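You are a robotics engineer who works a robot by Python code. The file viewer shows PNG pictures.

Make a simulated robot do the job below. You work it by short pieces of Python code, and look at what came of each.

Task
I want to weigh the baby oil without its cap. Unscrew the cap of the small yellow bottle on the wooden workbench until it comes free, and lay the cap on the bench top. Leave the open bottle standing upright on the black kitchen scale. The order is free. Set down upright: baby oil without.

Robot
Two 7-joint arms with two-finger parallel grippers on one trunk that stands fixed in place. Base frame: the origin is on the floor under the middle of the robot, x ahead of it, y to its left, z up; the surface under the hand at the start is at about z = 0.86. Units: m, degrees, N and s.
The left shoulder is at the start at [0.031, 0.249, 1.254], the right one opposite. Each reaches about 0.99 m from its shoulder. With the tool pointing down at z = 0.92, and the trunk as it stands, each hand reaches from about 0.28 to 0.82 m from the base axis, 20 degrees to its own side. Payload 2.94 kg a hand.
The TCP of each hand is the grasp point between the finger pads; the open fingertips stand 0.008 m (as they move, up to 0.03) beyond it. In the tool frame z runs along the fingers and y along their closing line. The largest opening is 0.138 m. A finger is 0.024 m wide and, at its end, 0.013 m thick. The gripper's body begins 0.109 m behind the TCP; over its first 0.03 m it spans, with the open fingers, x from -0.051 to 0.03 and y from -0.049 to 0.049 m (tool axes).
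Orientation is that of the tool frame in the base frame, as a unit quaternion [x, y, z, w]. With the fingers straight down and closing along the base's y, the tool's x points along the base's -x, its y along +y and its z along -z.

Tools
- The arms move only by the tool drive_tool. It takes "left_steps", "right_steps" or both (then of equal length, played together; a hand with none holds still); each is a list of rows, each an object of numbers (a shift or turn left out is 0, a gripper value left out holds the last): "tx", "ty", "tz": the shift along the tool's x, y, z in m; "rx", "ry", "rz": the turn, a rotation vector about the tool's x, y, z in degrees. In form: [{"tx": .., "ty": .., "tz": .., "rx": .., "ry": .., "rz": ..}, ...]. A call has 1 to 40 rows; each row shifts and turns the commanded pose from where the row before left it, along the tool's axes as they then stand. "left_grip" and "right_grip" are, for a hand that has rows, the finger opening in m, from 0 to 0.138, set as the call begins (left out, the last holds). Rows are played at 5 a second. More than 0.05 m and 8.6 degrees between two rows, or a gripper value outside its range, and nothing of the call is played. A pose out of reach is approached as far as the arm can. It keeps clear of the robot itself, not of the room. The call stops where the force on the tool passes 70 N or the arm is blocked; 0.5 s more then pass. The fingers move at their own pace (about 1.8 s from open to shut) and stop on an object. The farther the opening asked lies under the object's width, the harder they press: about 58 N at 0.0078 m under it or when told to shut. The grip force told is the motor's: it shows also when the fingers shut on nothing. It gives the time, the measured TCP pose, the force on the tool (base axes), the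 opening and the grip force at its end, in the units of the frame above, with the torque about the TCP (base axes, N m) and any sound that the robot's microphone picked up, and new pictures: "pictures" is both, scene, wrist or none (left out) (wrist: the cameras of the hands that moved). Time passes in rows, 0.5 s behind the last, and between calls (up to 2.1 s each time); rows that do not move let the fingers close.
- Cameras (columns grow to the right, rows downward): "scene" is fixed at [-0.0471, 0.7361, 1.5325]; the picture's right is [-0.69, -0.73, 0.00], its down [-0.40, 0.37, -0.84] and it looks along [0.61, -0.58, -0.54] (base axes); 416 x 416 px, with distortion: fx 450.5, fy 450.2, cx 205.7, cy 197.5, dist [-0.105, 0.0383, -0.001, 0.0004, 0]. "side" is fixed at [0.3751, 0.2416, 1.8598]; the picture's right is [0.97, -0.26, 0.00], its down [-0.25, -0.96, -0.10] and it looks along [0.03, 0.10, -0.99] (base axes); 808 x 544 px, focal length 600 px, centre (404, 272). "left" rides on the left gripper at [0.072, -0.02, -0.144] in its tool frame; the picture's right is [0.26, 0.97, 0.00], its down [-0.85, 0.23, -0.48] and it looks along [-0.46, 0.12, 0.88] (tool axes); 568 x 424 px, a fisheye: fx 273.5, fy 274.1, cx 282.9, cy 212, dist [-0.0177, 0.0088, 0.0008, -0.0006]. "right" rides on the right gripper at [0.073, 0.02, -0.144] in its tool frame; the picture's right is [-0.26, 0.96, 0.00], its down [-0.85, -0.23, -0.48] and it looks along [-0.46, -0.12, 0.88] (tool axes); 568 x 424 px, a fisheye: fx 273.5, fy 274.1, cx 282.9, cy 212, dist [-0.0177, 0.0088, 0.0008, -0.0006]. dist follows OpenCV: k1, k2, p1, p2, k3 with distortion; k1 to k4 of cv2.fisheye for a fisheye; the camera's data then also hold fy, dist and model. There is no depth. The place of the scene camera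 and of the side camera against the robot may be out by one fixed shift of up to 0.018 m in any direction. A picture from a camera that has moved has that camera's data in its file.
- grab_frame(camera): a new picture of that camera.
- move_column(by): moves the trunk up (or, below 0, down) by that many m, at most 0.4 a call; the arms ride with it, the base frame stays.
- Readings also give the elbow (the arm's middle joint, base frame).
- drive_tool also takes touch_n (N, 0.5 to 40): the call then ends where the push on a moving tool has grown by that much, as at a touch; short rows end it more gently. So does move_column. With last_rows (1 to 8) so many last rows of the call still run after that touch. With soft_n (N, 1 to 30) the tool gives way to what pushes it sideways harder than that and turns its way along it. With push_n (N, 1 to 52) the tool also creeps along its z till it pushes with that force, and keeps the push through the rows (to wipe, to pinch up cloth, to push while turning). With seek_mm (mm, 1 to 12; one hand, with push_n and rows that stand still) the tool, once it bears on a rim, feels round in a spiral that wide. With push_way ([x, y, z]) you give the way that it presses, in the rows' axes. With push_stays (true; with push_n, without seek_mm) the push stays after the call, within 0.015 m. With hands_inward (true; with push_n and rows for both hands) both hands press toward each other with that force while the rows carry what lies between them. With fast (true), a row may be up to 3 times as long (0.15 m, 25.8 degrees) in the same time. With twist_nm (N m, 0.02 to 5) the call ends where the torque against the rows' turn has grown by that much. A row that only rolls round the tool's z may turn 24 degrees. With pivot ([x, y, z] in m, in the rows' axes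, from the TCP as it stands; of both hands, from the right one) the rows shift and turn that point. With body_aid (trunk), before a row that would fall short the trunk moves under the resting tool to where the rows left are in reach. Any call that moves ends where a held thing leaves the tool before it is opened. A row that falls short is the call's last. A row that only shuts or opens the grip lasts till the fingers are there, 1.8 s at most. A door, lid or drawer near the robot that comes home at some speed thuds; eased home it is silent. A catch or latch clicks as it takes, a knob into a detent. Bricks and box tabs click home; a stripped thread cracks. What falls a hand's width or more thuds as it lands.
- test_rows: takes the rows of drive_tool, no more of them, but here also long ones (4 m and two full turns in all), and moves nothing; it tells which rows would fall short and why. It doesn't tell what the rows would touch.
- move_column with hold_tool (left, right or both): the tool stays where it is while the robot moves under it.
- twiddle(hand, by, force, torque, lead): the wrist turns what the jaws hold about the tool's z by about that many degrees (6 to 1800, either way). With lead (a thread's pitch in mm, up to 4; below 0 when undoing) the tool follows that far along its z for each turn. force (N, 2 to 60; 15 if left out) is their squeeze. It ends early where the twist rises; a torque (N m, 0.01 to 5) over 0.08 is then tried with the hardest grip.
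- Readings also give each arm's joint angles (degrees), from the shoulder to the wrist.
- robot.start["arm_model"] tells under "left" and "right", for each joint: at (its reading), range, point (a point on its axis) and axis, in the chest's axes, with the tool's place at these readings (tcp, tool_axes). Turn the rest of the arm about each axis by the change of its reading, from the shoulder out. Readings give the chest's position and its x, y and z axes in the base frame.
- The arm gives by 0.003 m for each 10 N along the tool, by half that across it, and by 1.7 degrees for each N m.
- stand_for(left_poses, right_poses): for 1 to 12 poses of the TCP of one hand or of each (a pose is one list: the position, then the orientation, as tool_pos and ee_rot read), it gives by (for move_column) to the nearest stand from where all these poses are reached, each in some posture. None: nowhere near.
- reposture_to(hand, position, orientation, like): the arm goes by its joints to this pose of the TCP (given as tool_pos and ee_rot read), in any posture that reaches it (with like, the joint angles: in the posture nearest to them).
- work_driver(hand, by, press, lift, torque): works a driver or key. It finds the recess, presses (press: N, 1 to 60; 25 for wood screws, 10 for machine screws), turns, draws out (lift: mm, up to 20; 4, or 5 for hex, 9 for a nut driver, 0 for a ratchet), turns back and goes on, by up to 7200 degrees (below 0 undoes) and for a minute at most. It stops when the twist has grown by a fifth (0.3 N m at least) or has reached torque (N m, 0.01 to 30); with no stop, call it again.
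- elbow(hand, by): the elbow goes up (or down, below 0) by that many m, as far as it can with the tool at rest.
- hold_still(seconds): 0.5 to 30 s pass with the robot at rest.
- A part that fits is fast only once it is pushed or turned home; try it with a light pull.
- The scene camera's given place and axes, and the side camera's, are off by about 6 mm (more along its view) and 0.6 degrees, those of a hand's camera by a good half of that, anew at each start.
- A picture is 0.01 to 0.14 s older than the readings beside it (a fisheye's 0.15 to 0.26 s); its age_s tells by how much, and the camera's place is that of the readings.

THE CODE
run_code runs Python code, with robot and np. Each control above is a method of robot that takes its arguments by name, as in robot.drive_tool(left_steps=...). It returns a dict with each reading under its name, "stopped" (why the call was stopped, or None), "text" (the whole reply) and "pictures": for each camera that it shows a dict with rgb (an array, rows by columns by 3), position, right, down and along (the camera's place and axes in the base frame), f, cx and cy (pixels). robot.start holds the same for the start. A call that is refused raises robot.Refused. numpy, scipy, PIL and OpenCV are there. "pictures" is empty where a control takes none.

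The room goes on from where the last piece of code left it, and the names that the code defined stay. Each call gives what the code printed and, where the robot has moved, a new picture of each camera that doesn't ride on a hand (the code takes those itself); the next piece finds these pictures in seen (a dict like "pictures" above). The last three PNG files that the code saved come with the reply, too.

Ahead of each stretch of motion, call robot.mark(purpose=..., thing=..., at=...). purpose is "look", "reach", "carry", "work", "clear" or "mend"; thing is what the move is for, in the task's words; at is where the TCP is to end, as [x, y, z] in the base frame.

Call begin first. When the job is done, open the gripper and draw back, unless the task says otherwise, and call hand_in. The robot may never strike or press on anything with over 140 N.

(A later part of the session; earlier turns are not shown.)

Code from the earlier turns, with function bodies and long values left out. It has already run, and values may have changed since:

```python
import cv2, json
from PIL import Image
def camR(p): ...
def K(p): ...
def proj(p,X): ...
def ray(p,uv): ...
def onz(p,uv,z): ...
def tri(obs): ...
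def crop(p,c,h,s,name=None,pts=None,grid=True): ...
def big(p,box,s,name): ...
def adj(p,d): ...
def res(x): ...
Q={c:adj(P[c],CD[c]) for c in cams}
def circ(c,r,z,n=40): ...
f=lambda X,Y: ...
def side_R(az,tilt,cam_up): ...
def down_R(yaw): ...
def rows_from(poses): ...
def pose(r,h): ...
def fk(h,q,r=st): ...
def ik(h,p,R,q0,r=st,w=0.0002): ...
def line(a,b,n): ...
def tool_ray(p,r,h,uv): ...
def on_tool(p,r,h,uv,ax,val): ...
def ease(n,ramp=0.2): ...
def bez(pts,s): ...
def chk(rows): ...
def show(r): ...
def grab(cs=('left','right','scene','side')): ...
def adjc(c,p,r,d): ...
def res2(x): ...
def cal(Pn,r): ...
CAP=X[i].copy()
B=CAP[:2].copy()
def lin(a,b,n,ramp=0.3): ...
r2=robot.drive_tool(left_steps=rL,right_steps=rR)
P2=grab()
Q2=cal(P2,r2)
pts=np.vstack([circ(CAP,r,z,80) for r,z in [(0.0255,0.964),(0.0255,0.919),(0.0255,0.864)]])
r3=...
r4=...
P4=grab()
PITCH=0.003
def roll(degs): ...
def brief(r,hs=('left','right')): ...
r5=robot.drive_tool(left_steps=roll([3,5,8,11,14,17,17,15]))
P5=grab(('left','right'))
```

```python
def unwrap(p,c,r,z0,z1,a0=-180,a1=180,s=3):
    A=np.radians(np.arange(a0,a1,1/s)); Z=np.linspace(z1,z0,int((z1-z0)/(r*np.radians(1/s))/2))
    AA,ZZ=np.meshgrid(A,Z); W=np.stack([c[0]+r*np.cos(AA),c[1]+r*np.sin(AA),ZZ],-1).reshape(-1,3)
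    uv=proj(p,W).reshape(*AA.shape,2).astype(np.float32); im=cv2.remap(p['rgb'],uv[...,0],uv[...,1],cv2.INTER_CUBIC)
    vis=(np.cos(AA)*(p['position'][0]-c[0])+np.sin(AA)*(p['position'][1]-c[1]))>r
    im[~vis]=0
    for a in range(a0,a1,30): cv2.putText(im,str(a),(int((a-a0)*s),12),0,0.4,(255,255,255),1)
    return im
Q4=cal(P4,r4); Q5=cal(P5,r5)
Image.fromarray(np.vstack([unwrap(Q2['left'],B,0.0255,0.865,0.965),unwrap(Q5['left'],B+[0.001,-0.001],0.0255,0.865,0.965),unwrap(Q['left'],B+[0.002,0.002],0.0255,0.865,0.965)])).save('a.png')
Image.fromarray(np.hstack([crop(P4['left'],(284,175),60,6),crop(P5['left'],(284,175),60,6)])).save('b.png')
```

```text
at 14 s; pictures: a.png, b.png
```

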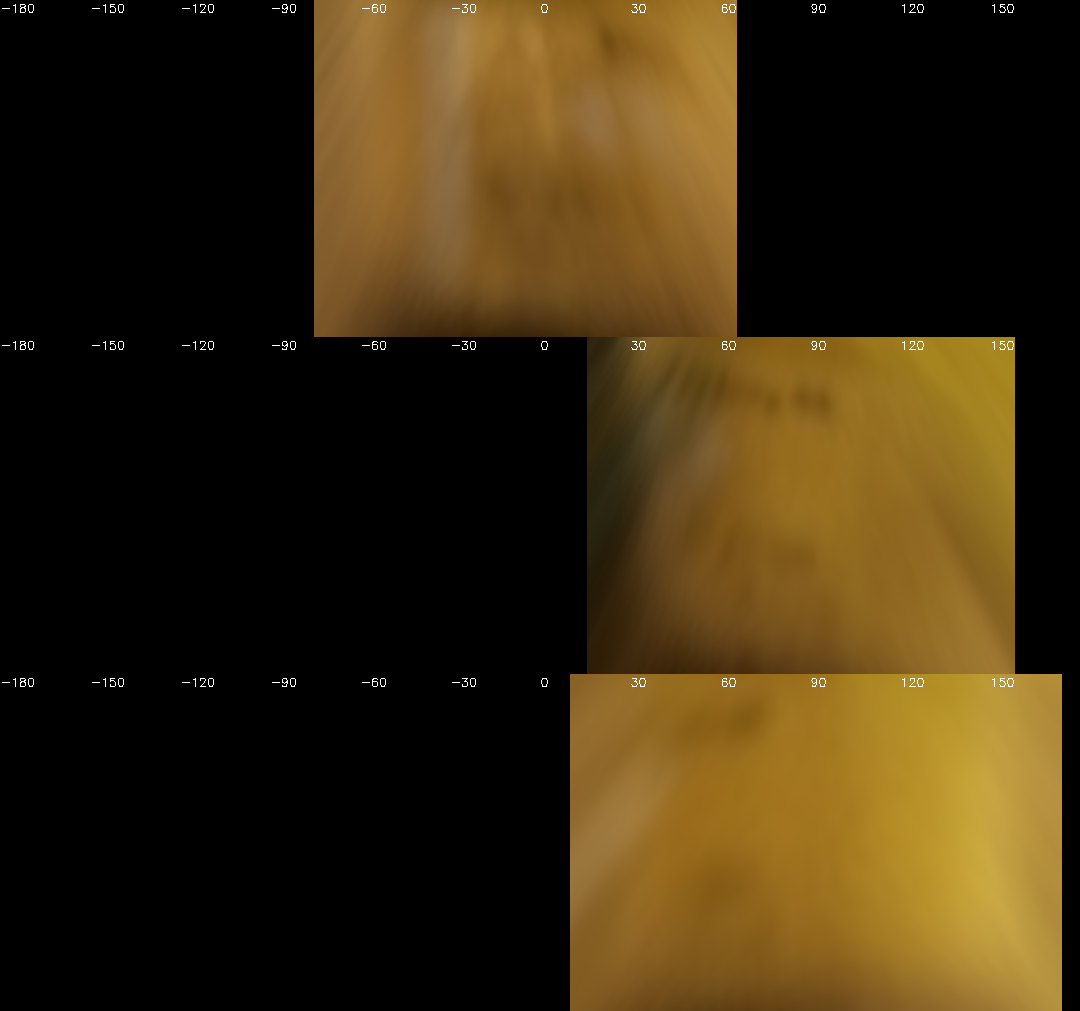

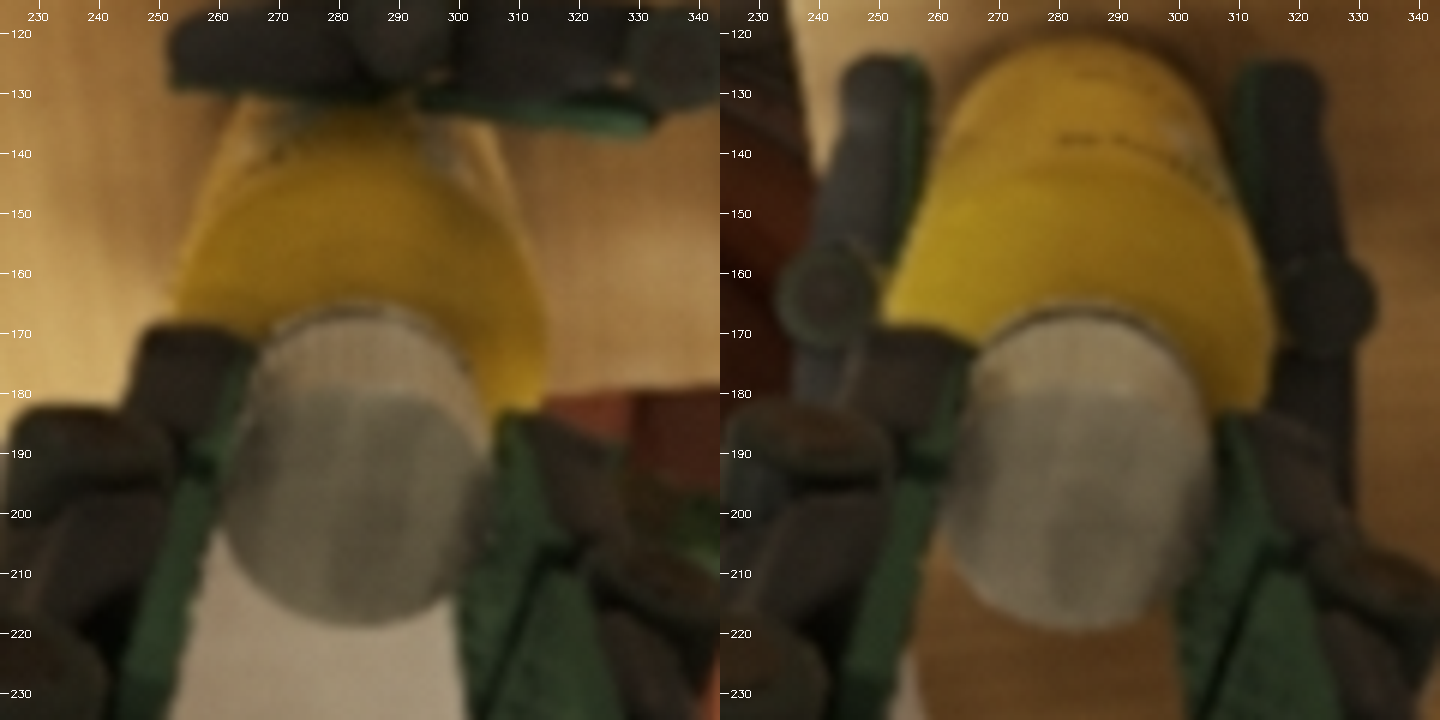

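```python
t,R=pose(r5,'left'); d=R.inv().apply([-0.0003,-0.0016,0])
rows=roll([8,15,21,22,22,22,22,22,22,20,14,8]); rows[0].update(tx=float(d[0]),ty=float(d[1]))
tr=robot.test_rows(left_steps=rows); print(tr['text'])
if 'every row' in tr['text']:
    robot.mark(purpose='work',thing='cap of the small yellow bottle',at=[0.3903,0.332,1.027])
    r6=robot.drive_tool(left_steps=rows); brief(r6)
    P6=grab(('left','right'))
    Image.fromarray(np.hstack([crop(P5['right'],(270,160),140,3),crop(P6['right'],(270,160),140,3)])).save('a.png')
    Image.fromarray(P6['left']['rgb']).resize((1136,848),Image.LANCZOS).save('left.png')
```

```text
every row is in reach
t 16.9 stopped None
left [0.3897, 0.3316, 1.0281] [0.809, -0.588, 0.001, -0.001] F [-0.2, 2.1, 0.9] None T [0.03, 0.01, 0.0] w 0.0291 54.3 q [-29.2, 137.0, 25.3, 138.9, 110.2, -50.1, 164.4]
right [0.3901, 0.332, 0.9206] [0.616, 0.536, 0.436, -0.378] F [-0.5, -2.8, 0.7] None T [0.16, -0.02, 0.01] w 0.049 31.5 q [45.4, 10.7, -64.5, 88.9, -122.8, 24.4, -15.3]
left joints allow a turn about the tool's z of: [340.0, -10.0]
at 17 s; pictures: scene, side, a.png, left.png
```

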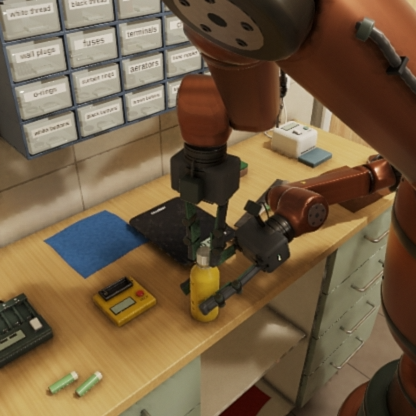

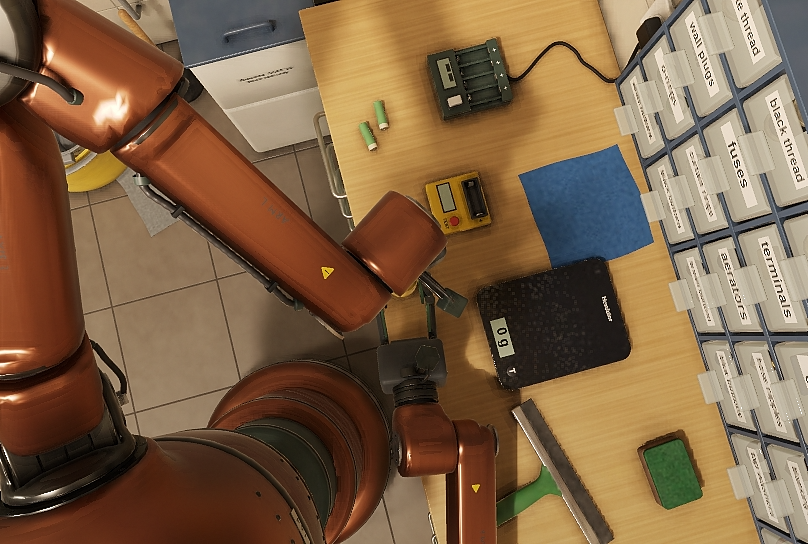

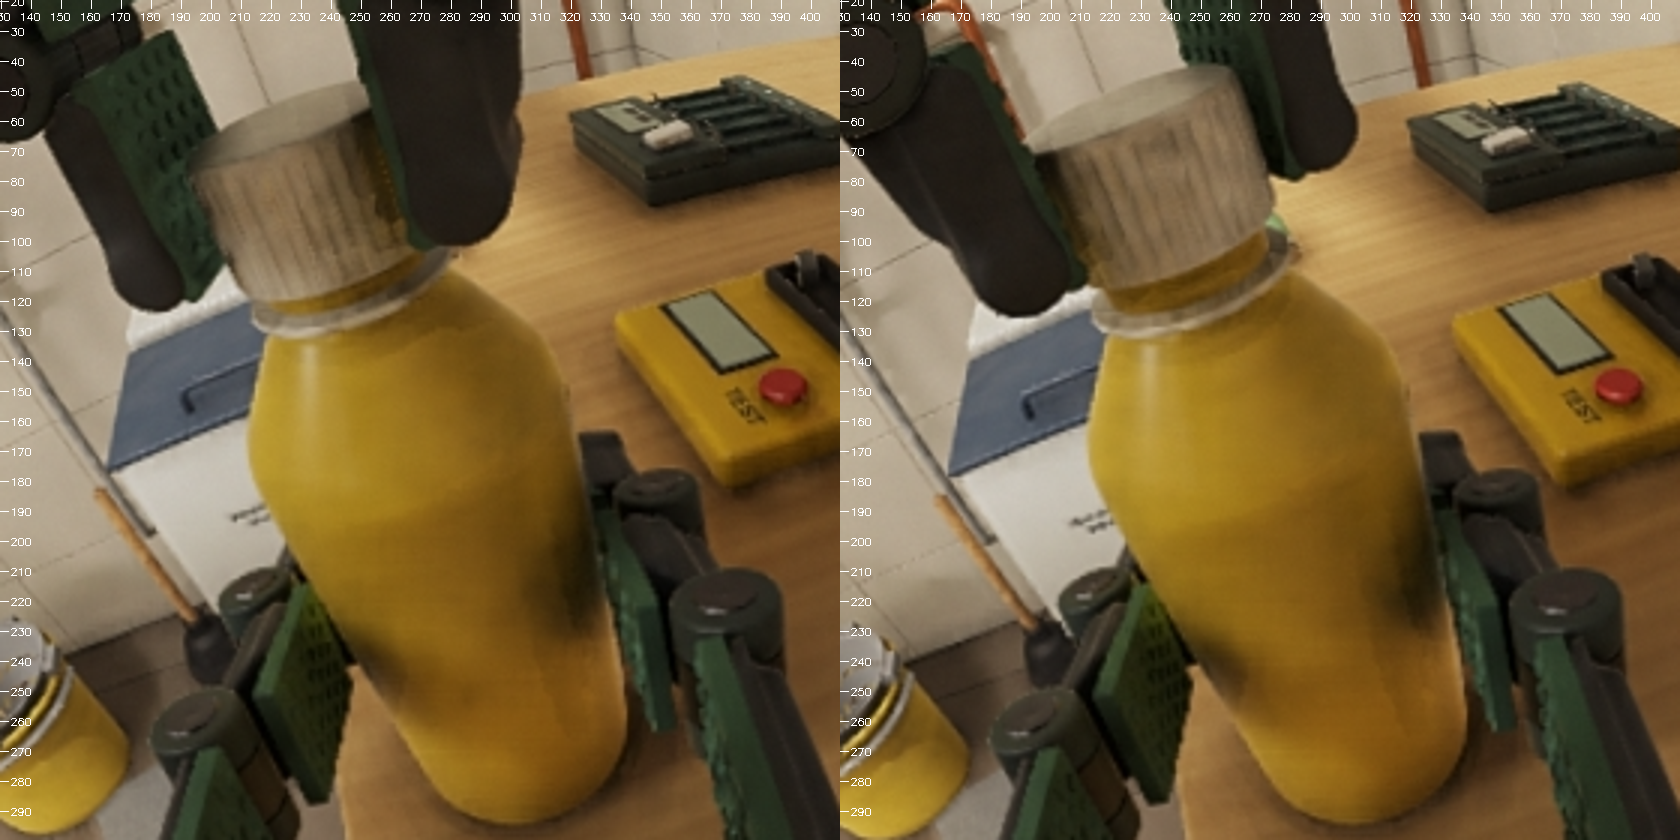

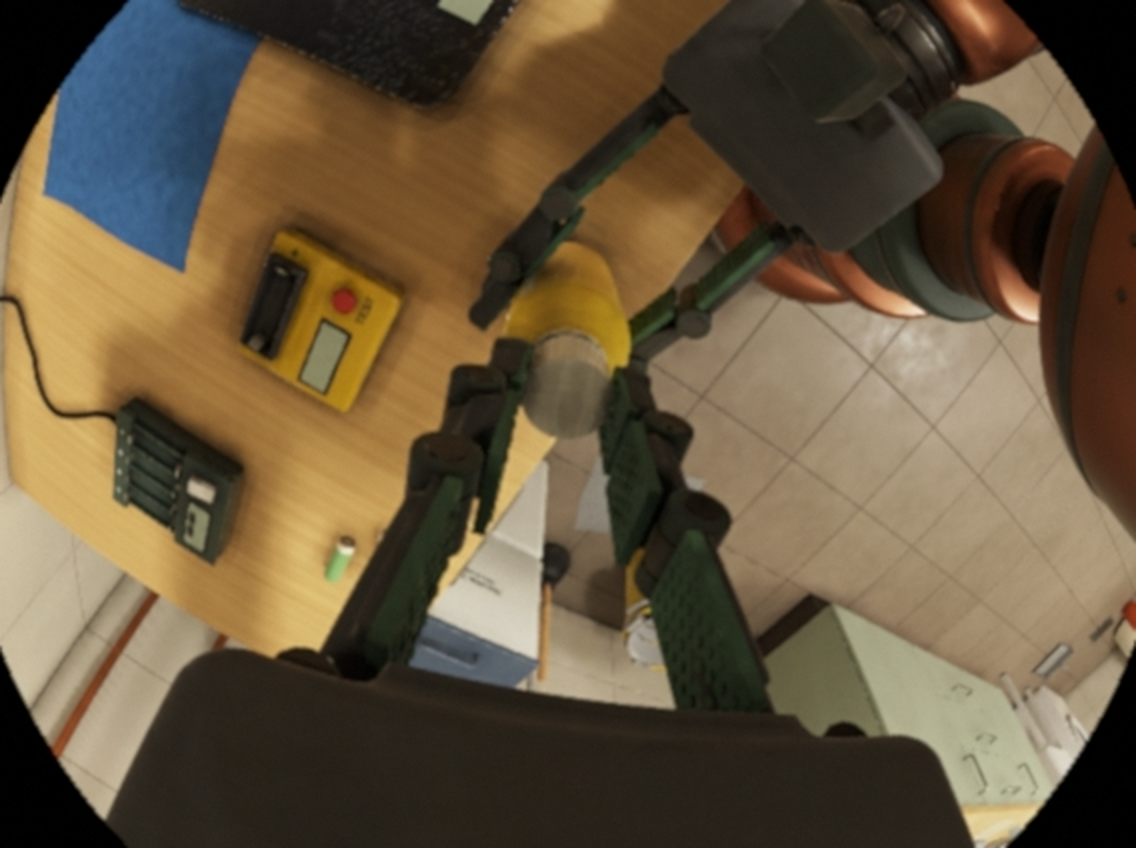

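```python
robot.mark(purpose='work',thing='cap of the small yellow bottle',at=[0.39,0.332,1.032])
r7=robot.drive_tool(left_steps=[{'tz':-0.001}]*4,touch_n=4); brief(r7)
P7=grab(('right',))
Image.fromarray(np.hstack([crop(P6['right'],(250,100),70,5),crop(P7['right'],(250,100),70,5)])).save('a.png')
```

```text
t 18.0 stopped None
left [0.3913, 0.3321, 1.03] [0.809, -0.588, 0.0, -0.001] F [-0.5, 3.0, -1.3] None T [0.08, -0.05, 0.02] w 0.0291 54.2 q [-28.9, 137.0, 25.5, 138.6, 111.0, -50.7, 163.8]
right [0.3919, 0.3314, 0.9205] [0.618, 0.536, 0.434, -0.377] F [0.3, -2.7, -1.3] None T [0.24, 0.05, 0.01] w 0.049 31.6 q [45.5, 10.7, -64.2, 89.1, -123.1, 25.0, -14.9]
left joints allow a turn about the tool's z of: [340.0, -10.0]
at 18 s; pictures: scene, side, a.png
```

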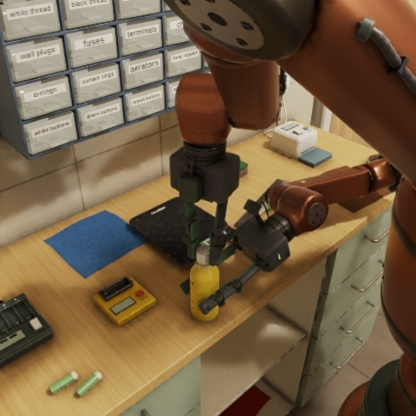

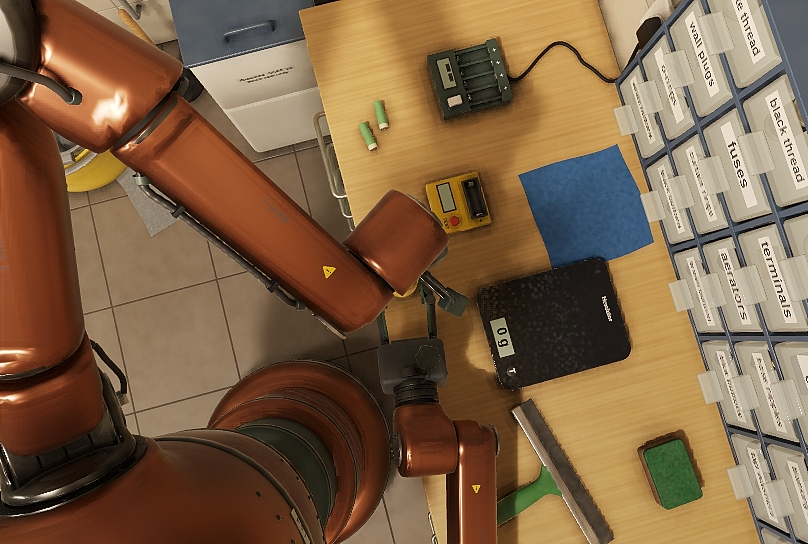

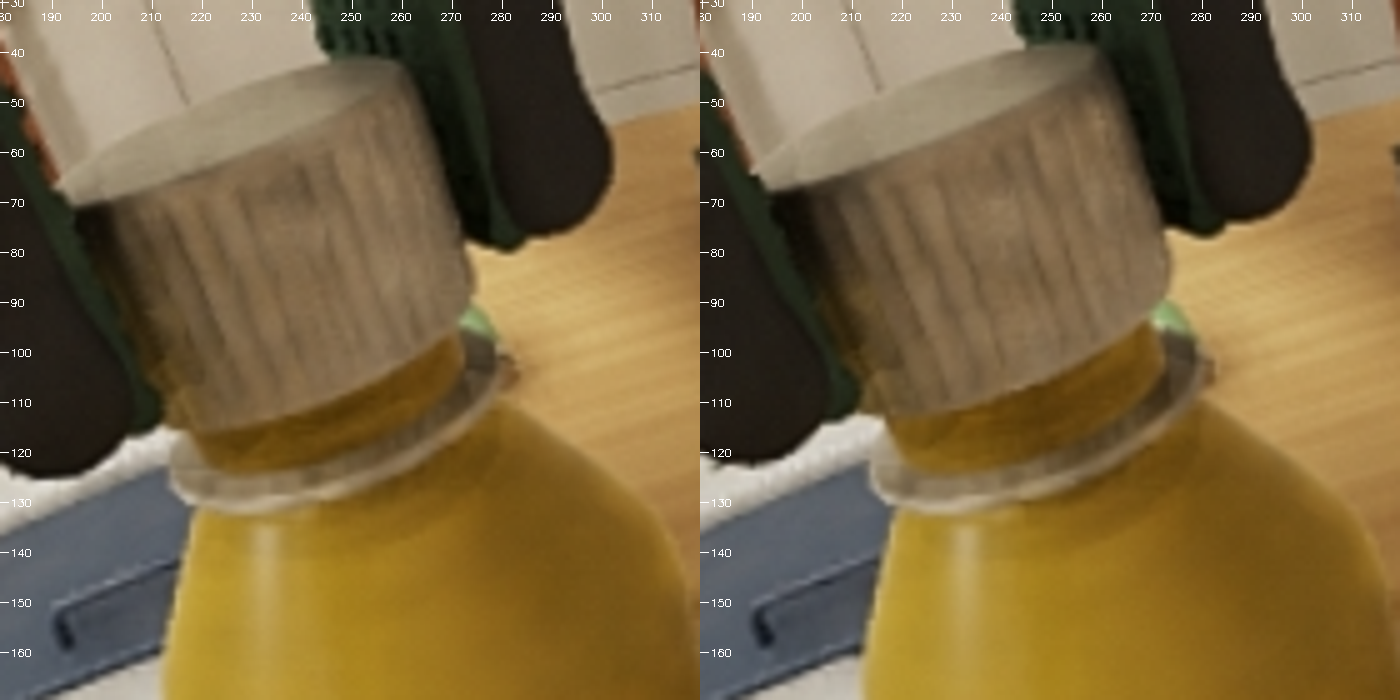

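```python
t,R=pose(r7,'left'); d=R.inv().apply([0,0.0010,0])
robot.mark(purpose='work',thing='cap of the small yellow bottle',at=[0.391,0.333,1.04])
r8=robot.drive_tool(left_steps=[{'tx':float(d[0]),'ty':float(d[1]),'tz':-0.001}]+[{'tz':-0.0015}]*4,touch_n=3.5); brief(r8)
P8=grab(('right',))
Image.fromarray(np.hstack([crop(P7['right'],(250,100),70,5),crop(P8['right'],(250,100),70,5)])).save('a.png')
```

```text
t 19.5 stopped None
left [0.3905, 0.3333, 1.0372] [0.808, -0.589, 0.002, -0.001] F [-0.6, 0.2, 0.1] None T [0.02, 0.01, -0.04] w 0.0291 0.2 q [-27.3, 136.0, 25.5, 138.6, 112.1, -52.1, 163.0]
right [0.3913, 0.3317, 0.9205] [0.619, 0.538, 0.432, -0.375] F [-0.3, 0.1, -1.6] None T [-0.01, 0.01, 0.0] w 0.049 31.7 q [45.5, 10.5, -64.1, 89.0, -123.5, 25.6, -14.7]
left joints allow a turn about the tool's z of: [340.0, -10.0]
at 19 s; pictures: scene, side, a.png
```

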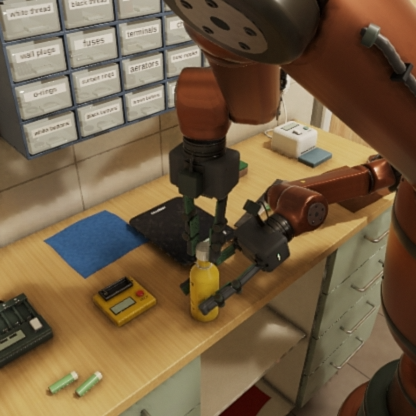

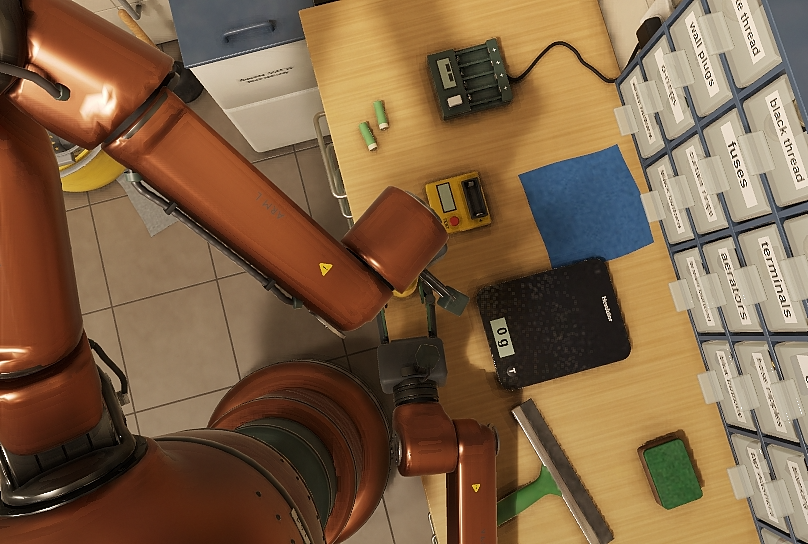

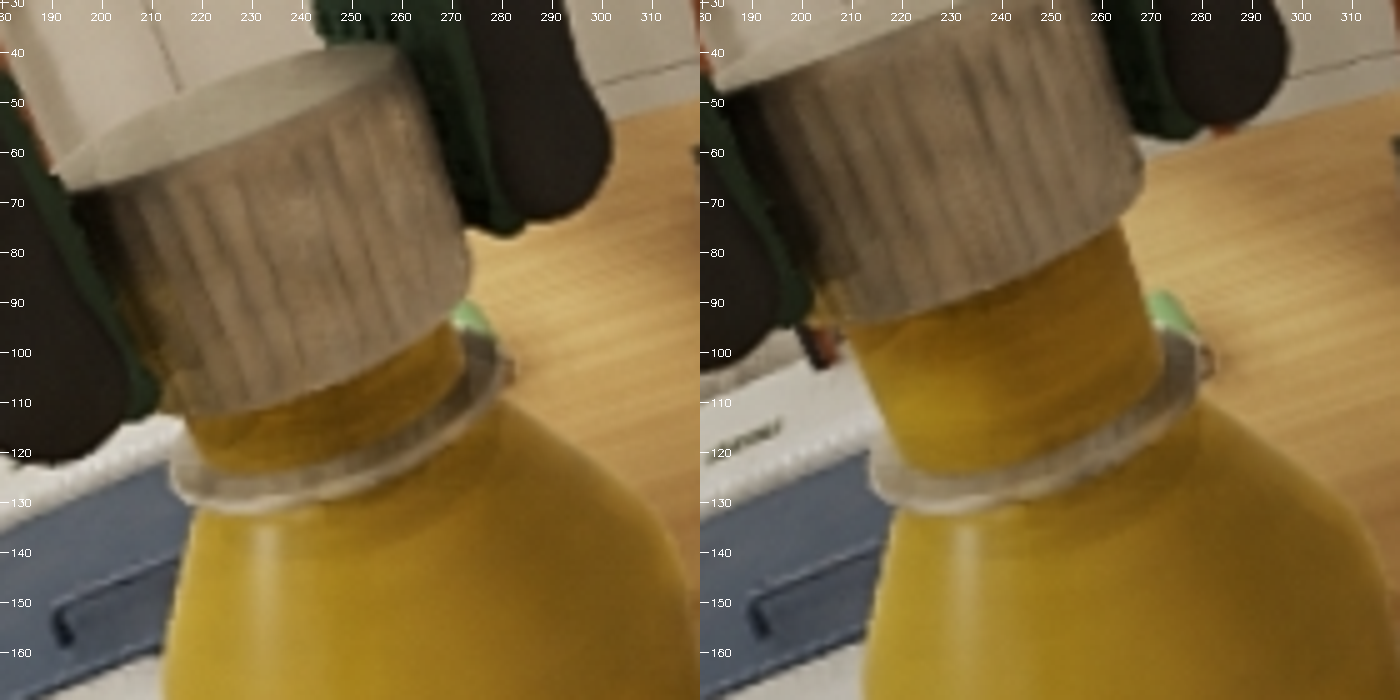

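```python
print(r8['text'])
g=robot.grab_frame(camera='left'); print({k:v for k,v in g.items() if k!='pictures'})
P8['left']=g['pictures']['left']
Image.fromarray(np.hstack([crop(P6['left'],(284,205),80,4),crop(P8['left'],(284,205),80,4)])).save('b.png')
Image.fromarray(P8['right']['rgb']).resize((1136,848),Image.LANCZOS).save('right.png')
```

```text
time: 19.5
left_tool_pos: [0.3905, 0.3333, 1.0372]
left_ee_rot: [0.808, -0.589, 0.002, -0.001]
left_force: [-0.6, 0.2, 0.1]
left_wrist_torque: [0.02, 0.01, -0.04]
left_gripper_width: 0.0291
left_grasp_force: 0.2
left_joint angles: [-27.3, 136.0, 25.5, 138.6, 112.1, -52.1, 163.0]
left_elbow: [0.1514, 0.506, 1.497]
right_tool_pos: [0.3913, 0.3317, 0.9205]
right_ee_rot: [0.619, 0.538, 0.432, -0.375]
right_force: [-0.3, 0.1, -1.6]
right_wrist_torque: [-0.01, 0.01, 0.0]
right_gripper_width: 0.049
right_grasp_force: 31.7
right_joint angles: [45.5, 10.5, -64.1, 89.0, -123.5, 25.6, -14.7]
right_elbow: [0.3134, -0.2537, 0.9908]
left joints allow a turn about the tool's z of: [340.0, -10.0]
trunk travel left (down, up): [-0.425, 0.309]
chest position: [0.0165, 0.0006, 1.2549]
chest axes: [[0.999, 0.0, -0.0447], [0.0, 1.0, -0.0004], [0.0447, 0.0004, 0.999]]
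{'stopped': None, 'text': 'taken', 'taken': ''}
at 19 s; pictures: b.png, right.png
```

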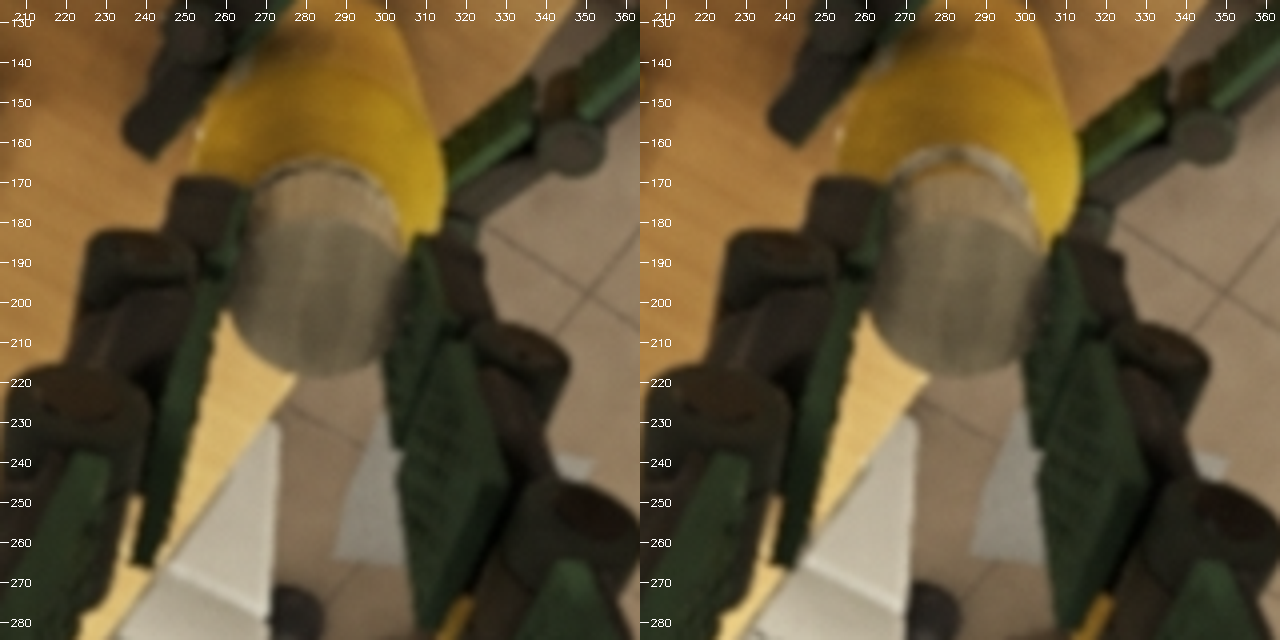

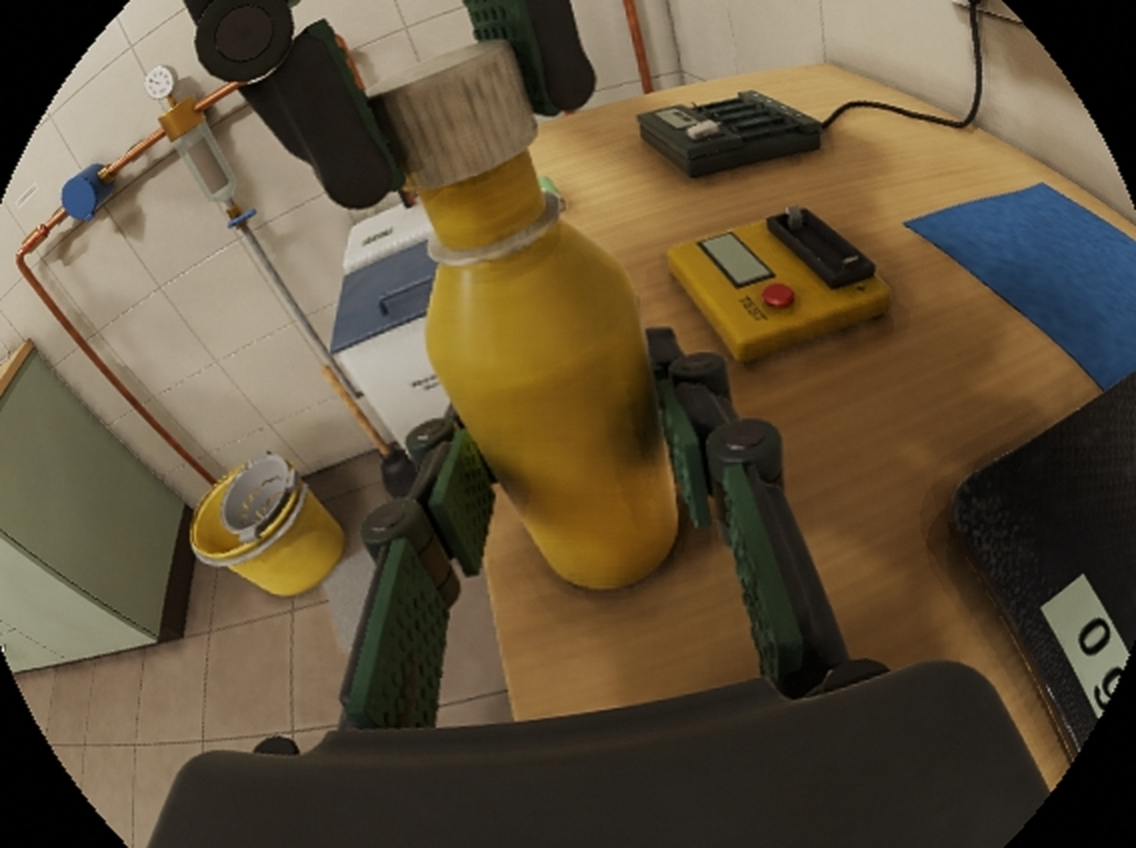

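```python
r9=robot.hold_still(seconds=0.5); brief(r9)
Q8=cal(P8,r8)
# fit bottle axis from silhouette in right camera
im=P8['right']['rgb']
for c0,nm in(([0.3913,0.3316],'a.png'),):
    pts=np.vstack([circ(c0,r,z,80) for r,z in [(0.0145,0.9886),(0.0255,0.964),(0.0255,0.864)]])
    crop(Q8['right'],(275,180),125,5,nm,pts=proj(Q8['right'],pts))
```

```text
t 20.0 stopped None
left [0.3904, 0.3333, 1.0371] [0.808, -0.589, 0.002, -0.001] F [0.5, 0.1, 0.3] [0.22, 0.35, 0.28] T [0.02, 0.01, -0.04] w 0.0303 0.1 q [-27.3, 136.0, 25.5, 138.6, 112.1, -52.1, 163.0]
right [0.3913, 0.3321, 0.9204] [0.619, 0.539, 0.432, -0.375] F [0.1, 0.1, -1.9] [-0.04, -0.62, -1.6] T [0.04, -0.02, 0.0] w 0.049 31.4 q [45.6, 10.5, -64.1, 89.0, -123.5, 25.6, -14.7]
at 20 s; pictures: scene, side, a.png
```

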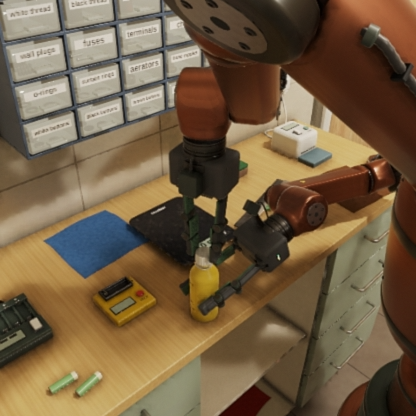

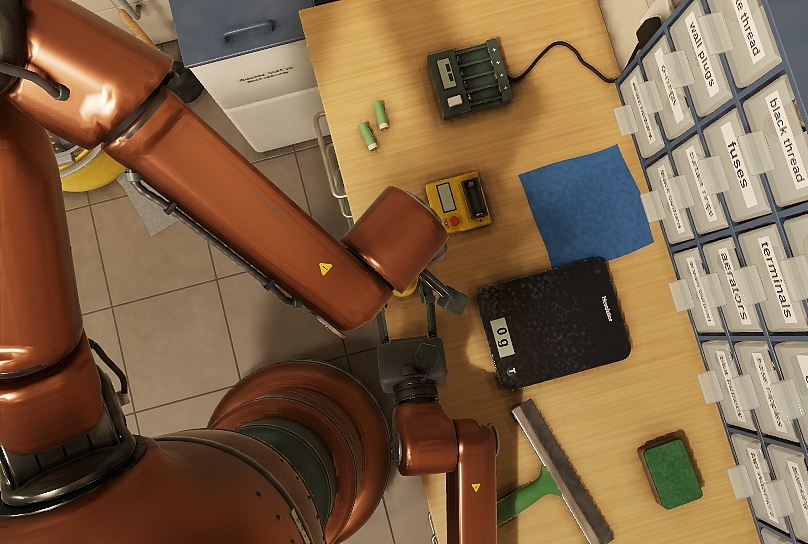

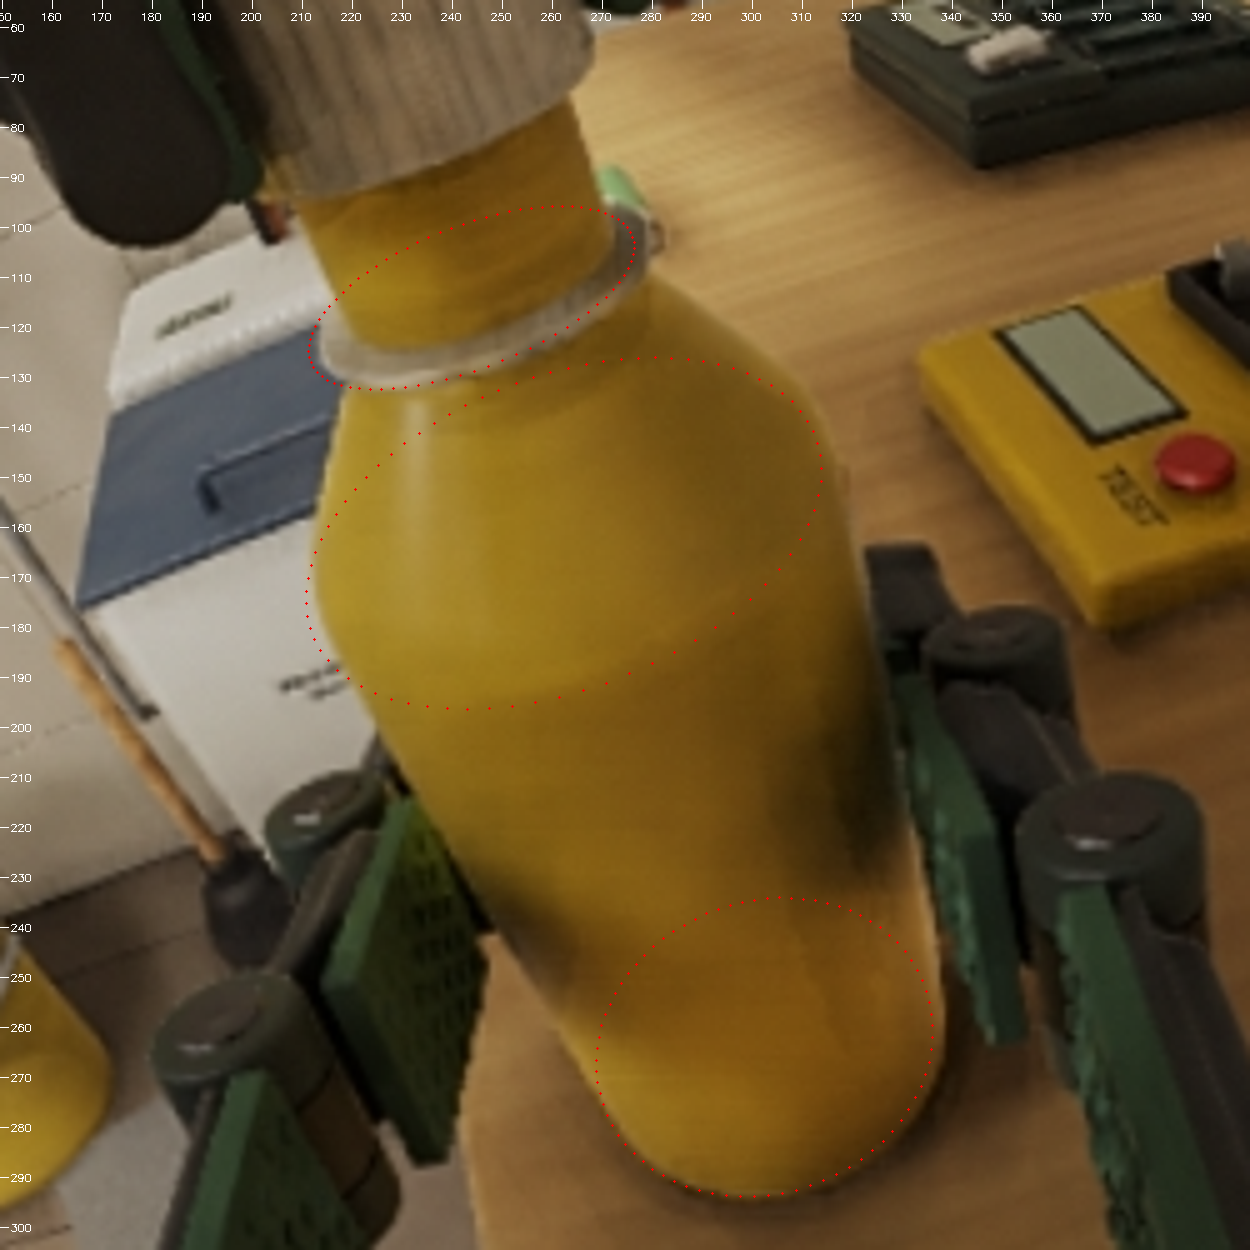

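```python
P9=grab(('left','right'))
Image.fromarray(np.hstack([crop(P8['right'],(240,70),70,5),crop(P9['right'],(240,70),70,5)])).save('a.png')
Image.fromarray(np.hstack([crop(P8['left'],(284,205),70,5),crop(P9['left'],(284,205),70,5)])).save('b.png')
print(r9['text'])
```

```text
time: 20.0
left_tool_pos: [0.3904, 0.3333, 1.0371]
left_ee_rot: [0.808, -0.589, 0.002, -0.001]
left_force: [0.5, 0.1, 0.3]
left_mean force: [0.22, 0.35, 0.28]
left_wrist_torque: [0.02, 0.01, -0.04]
left_gripper_width: 0.0303
left_grasp_force: 0.1
left_joint angles: [-27.3, 136.0, 25.5, 138.6, 112.1, -52.1, 163.0]
left_elbow: [0.1514, 0.506, 1.497]
right_tool_pos: [0.3913, 0.3321, 0.9204]
right_ee_rot: [0.619, 0.539, 0.432, -0.375]
right_force: [0.1, 0.1, -1.9]
right_mean force: [-0.04, -0.62, -1.6]
right_wrist_torque: [0.04, -0.02, 0.0]
right_gripper_width: 0.049
right_grasp_force: 31.4
right_joint angles: [45.6, 10.5, -64.1, 89.0, -123.5, 25.6, -14.7]
right_elbow: [0.3111, -0.2467, 0.9918]
trunk travel left (down, up): [-0.425, 0.309]
chest position: [0.0165, 0.0006, 1.2549]
chest axes: [[0.999, 0.0, -0.0447], [0.0, 1.0, -0.0004], [0.0447, 0.0004, 0.999]]
at 20 s; pictures: a.png, b.png
```

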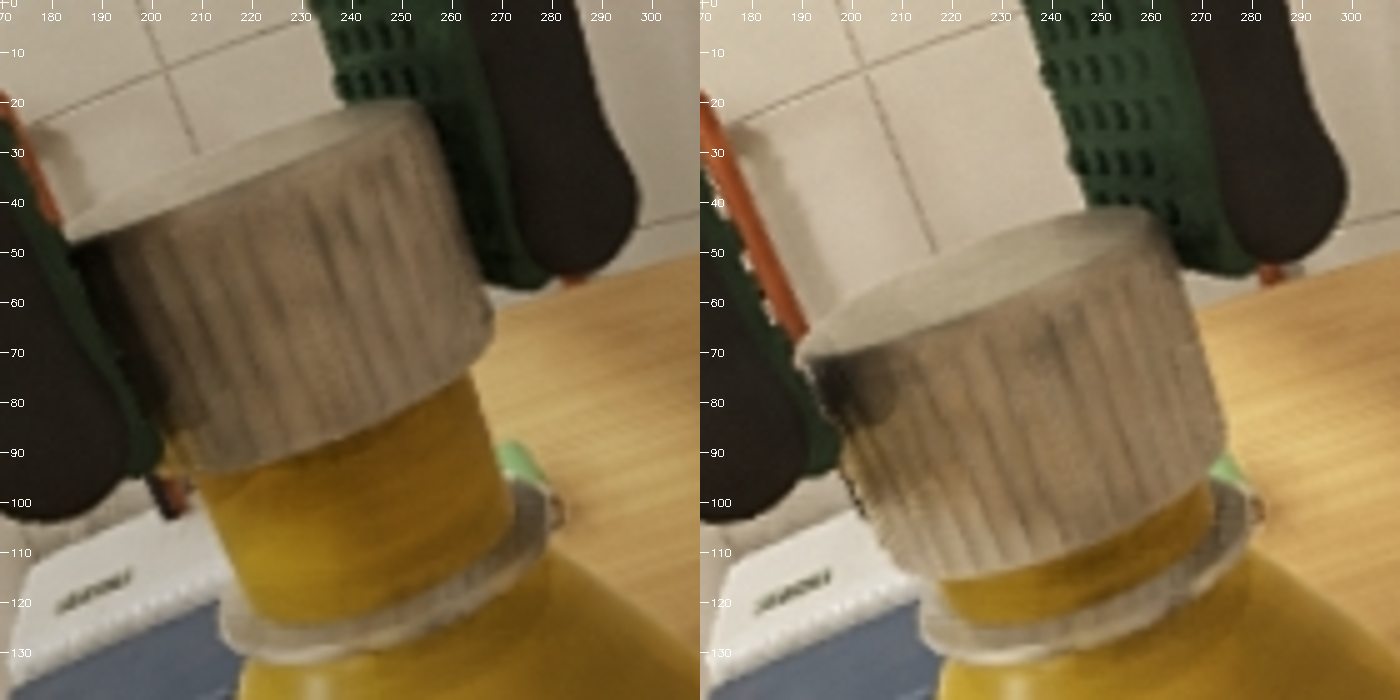

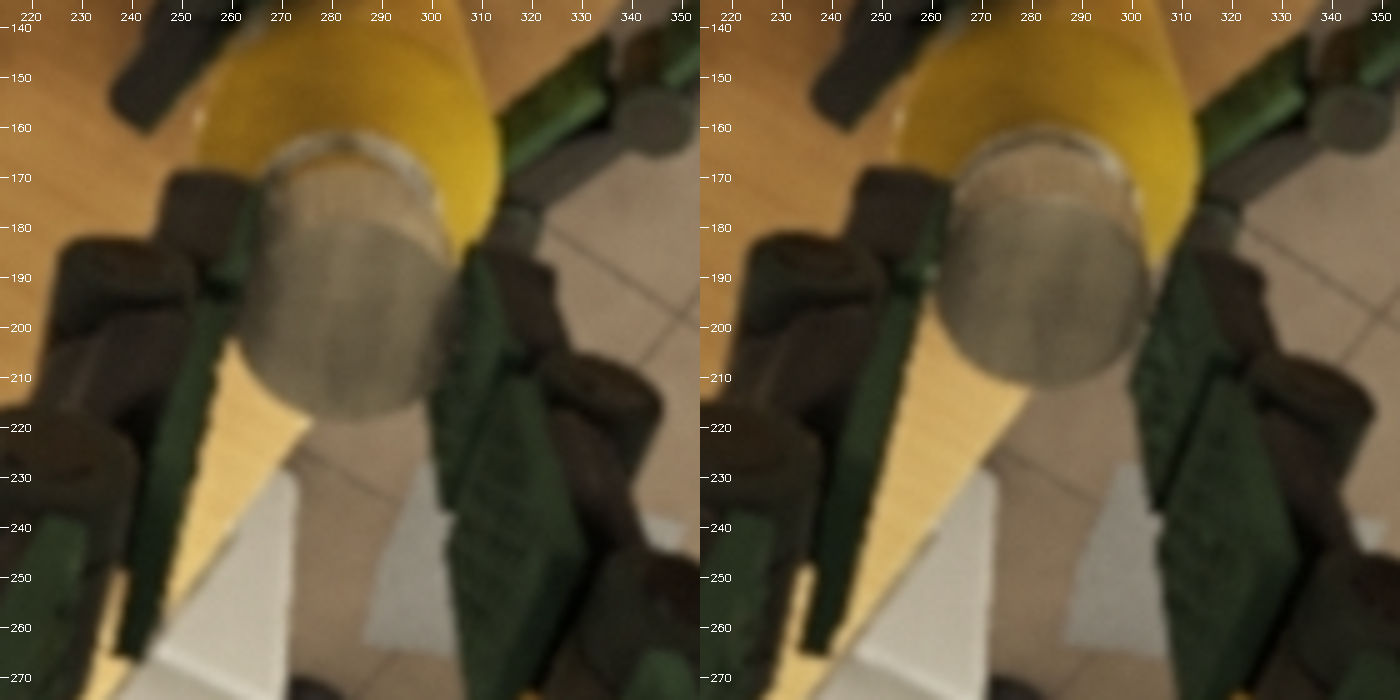

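```python
robot.mark(purpose='mend',thing='cap of the small yellow bottle',at=[0.3905,0.333,1.027])
r10=robot.drive_tool(left_steps=[{'tz':0.001},{'tz':0.003},{'tz':0.004},{'tz':0.0025}],left_grip=0.038); brief(r10)
P10=grab(('left','right'))
Image.fromarray(np.hstack([crop(P10['right'],(240,70),70,5),crop(P10['left'],(284,205),70,5)])).save('a.png')
if r10['stopped'] is None and r10['left_gripper_width']>0.034:
    r11=robot.drive_tool(left_steps=[{},{},{}],left_grip=0.021); brief(r11)
    P11=grab(('left','right'))
    Image.fromarray(np.hstack([crop(P11['right'],(240,70),70,5),crop(P11['left'],(284,205),70,5)])).save('b.png')
```

```text
t 21.6 stopped None
left [0.3898, 0.3336, 1.0263] [0.808, -0.589, 0.002, -0.001] F [0.3, -0.8, -0.2] None T [-0.01, 0.04, 0.01] w 0.0379 1.1 q [-29.2, 137.0, 25.2, 138.8, 110.3, -50.1, 163.9]
right [0.3914, 0.332, 0.9204] [0.619, 0.537, 0.433, -0.375] F [0.5, 0.6, -1.8] None T [-0.02, -0.04, 0.03] w 0.049 31.7 q [45.5, 10.5, -64.1, 89.0, -123.5, 25.6, -14.7]
left joints allow a turn about the tool's z of: [340.0, -10.0]
t 22.9 stopped None
left [0.3898, 0.3332, 1.0264] [0.808, -0.589, 0.002, -0.002] F [1.7, 1.1, 0.3] [0.9, 0.85, 0.23] T [-0.01, -0.05, 0.02] w 0.029 55.1 q [-29.1, 137.0, 25.1, 138.9, 110.1, -49.9, 164.2]
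right [0.3911, 0.3317, 0.9203] [0.618, 0.539, 0.434, -0.375] F [-1.5, -0.2, -1.7] [-1.19, -0.31, -1.84] T [0.11, -0.13, 0.04] w 0.049 32.0 q [45.5, 10.5, -64.2, 89.1, -123.6, 25.3, -14.8]
left joints allow a turn about the tool's z of: [340.0, -10.0]
at 23 s; pictures: scene, side, a.png, b.png
```

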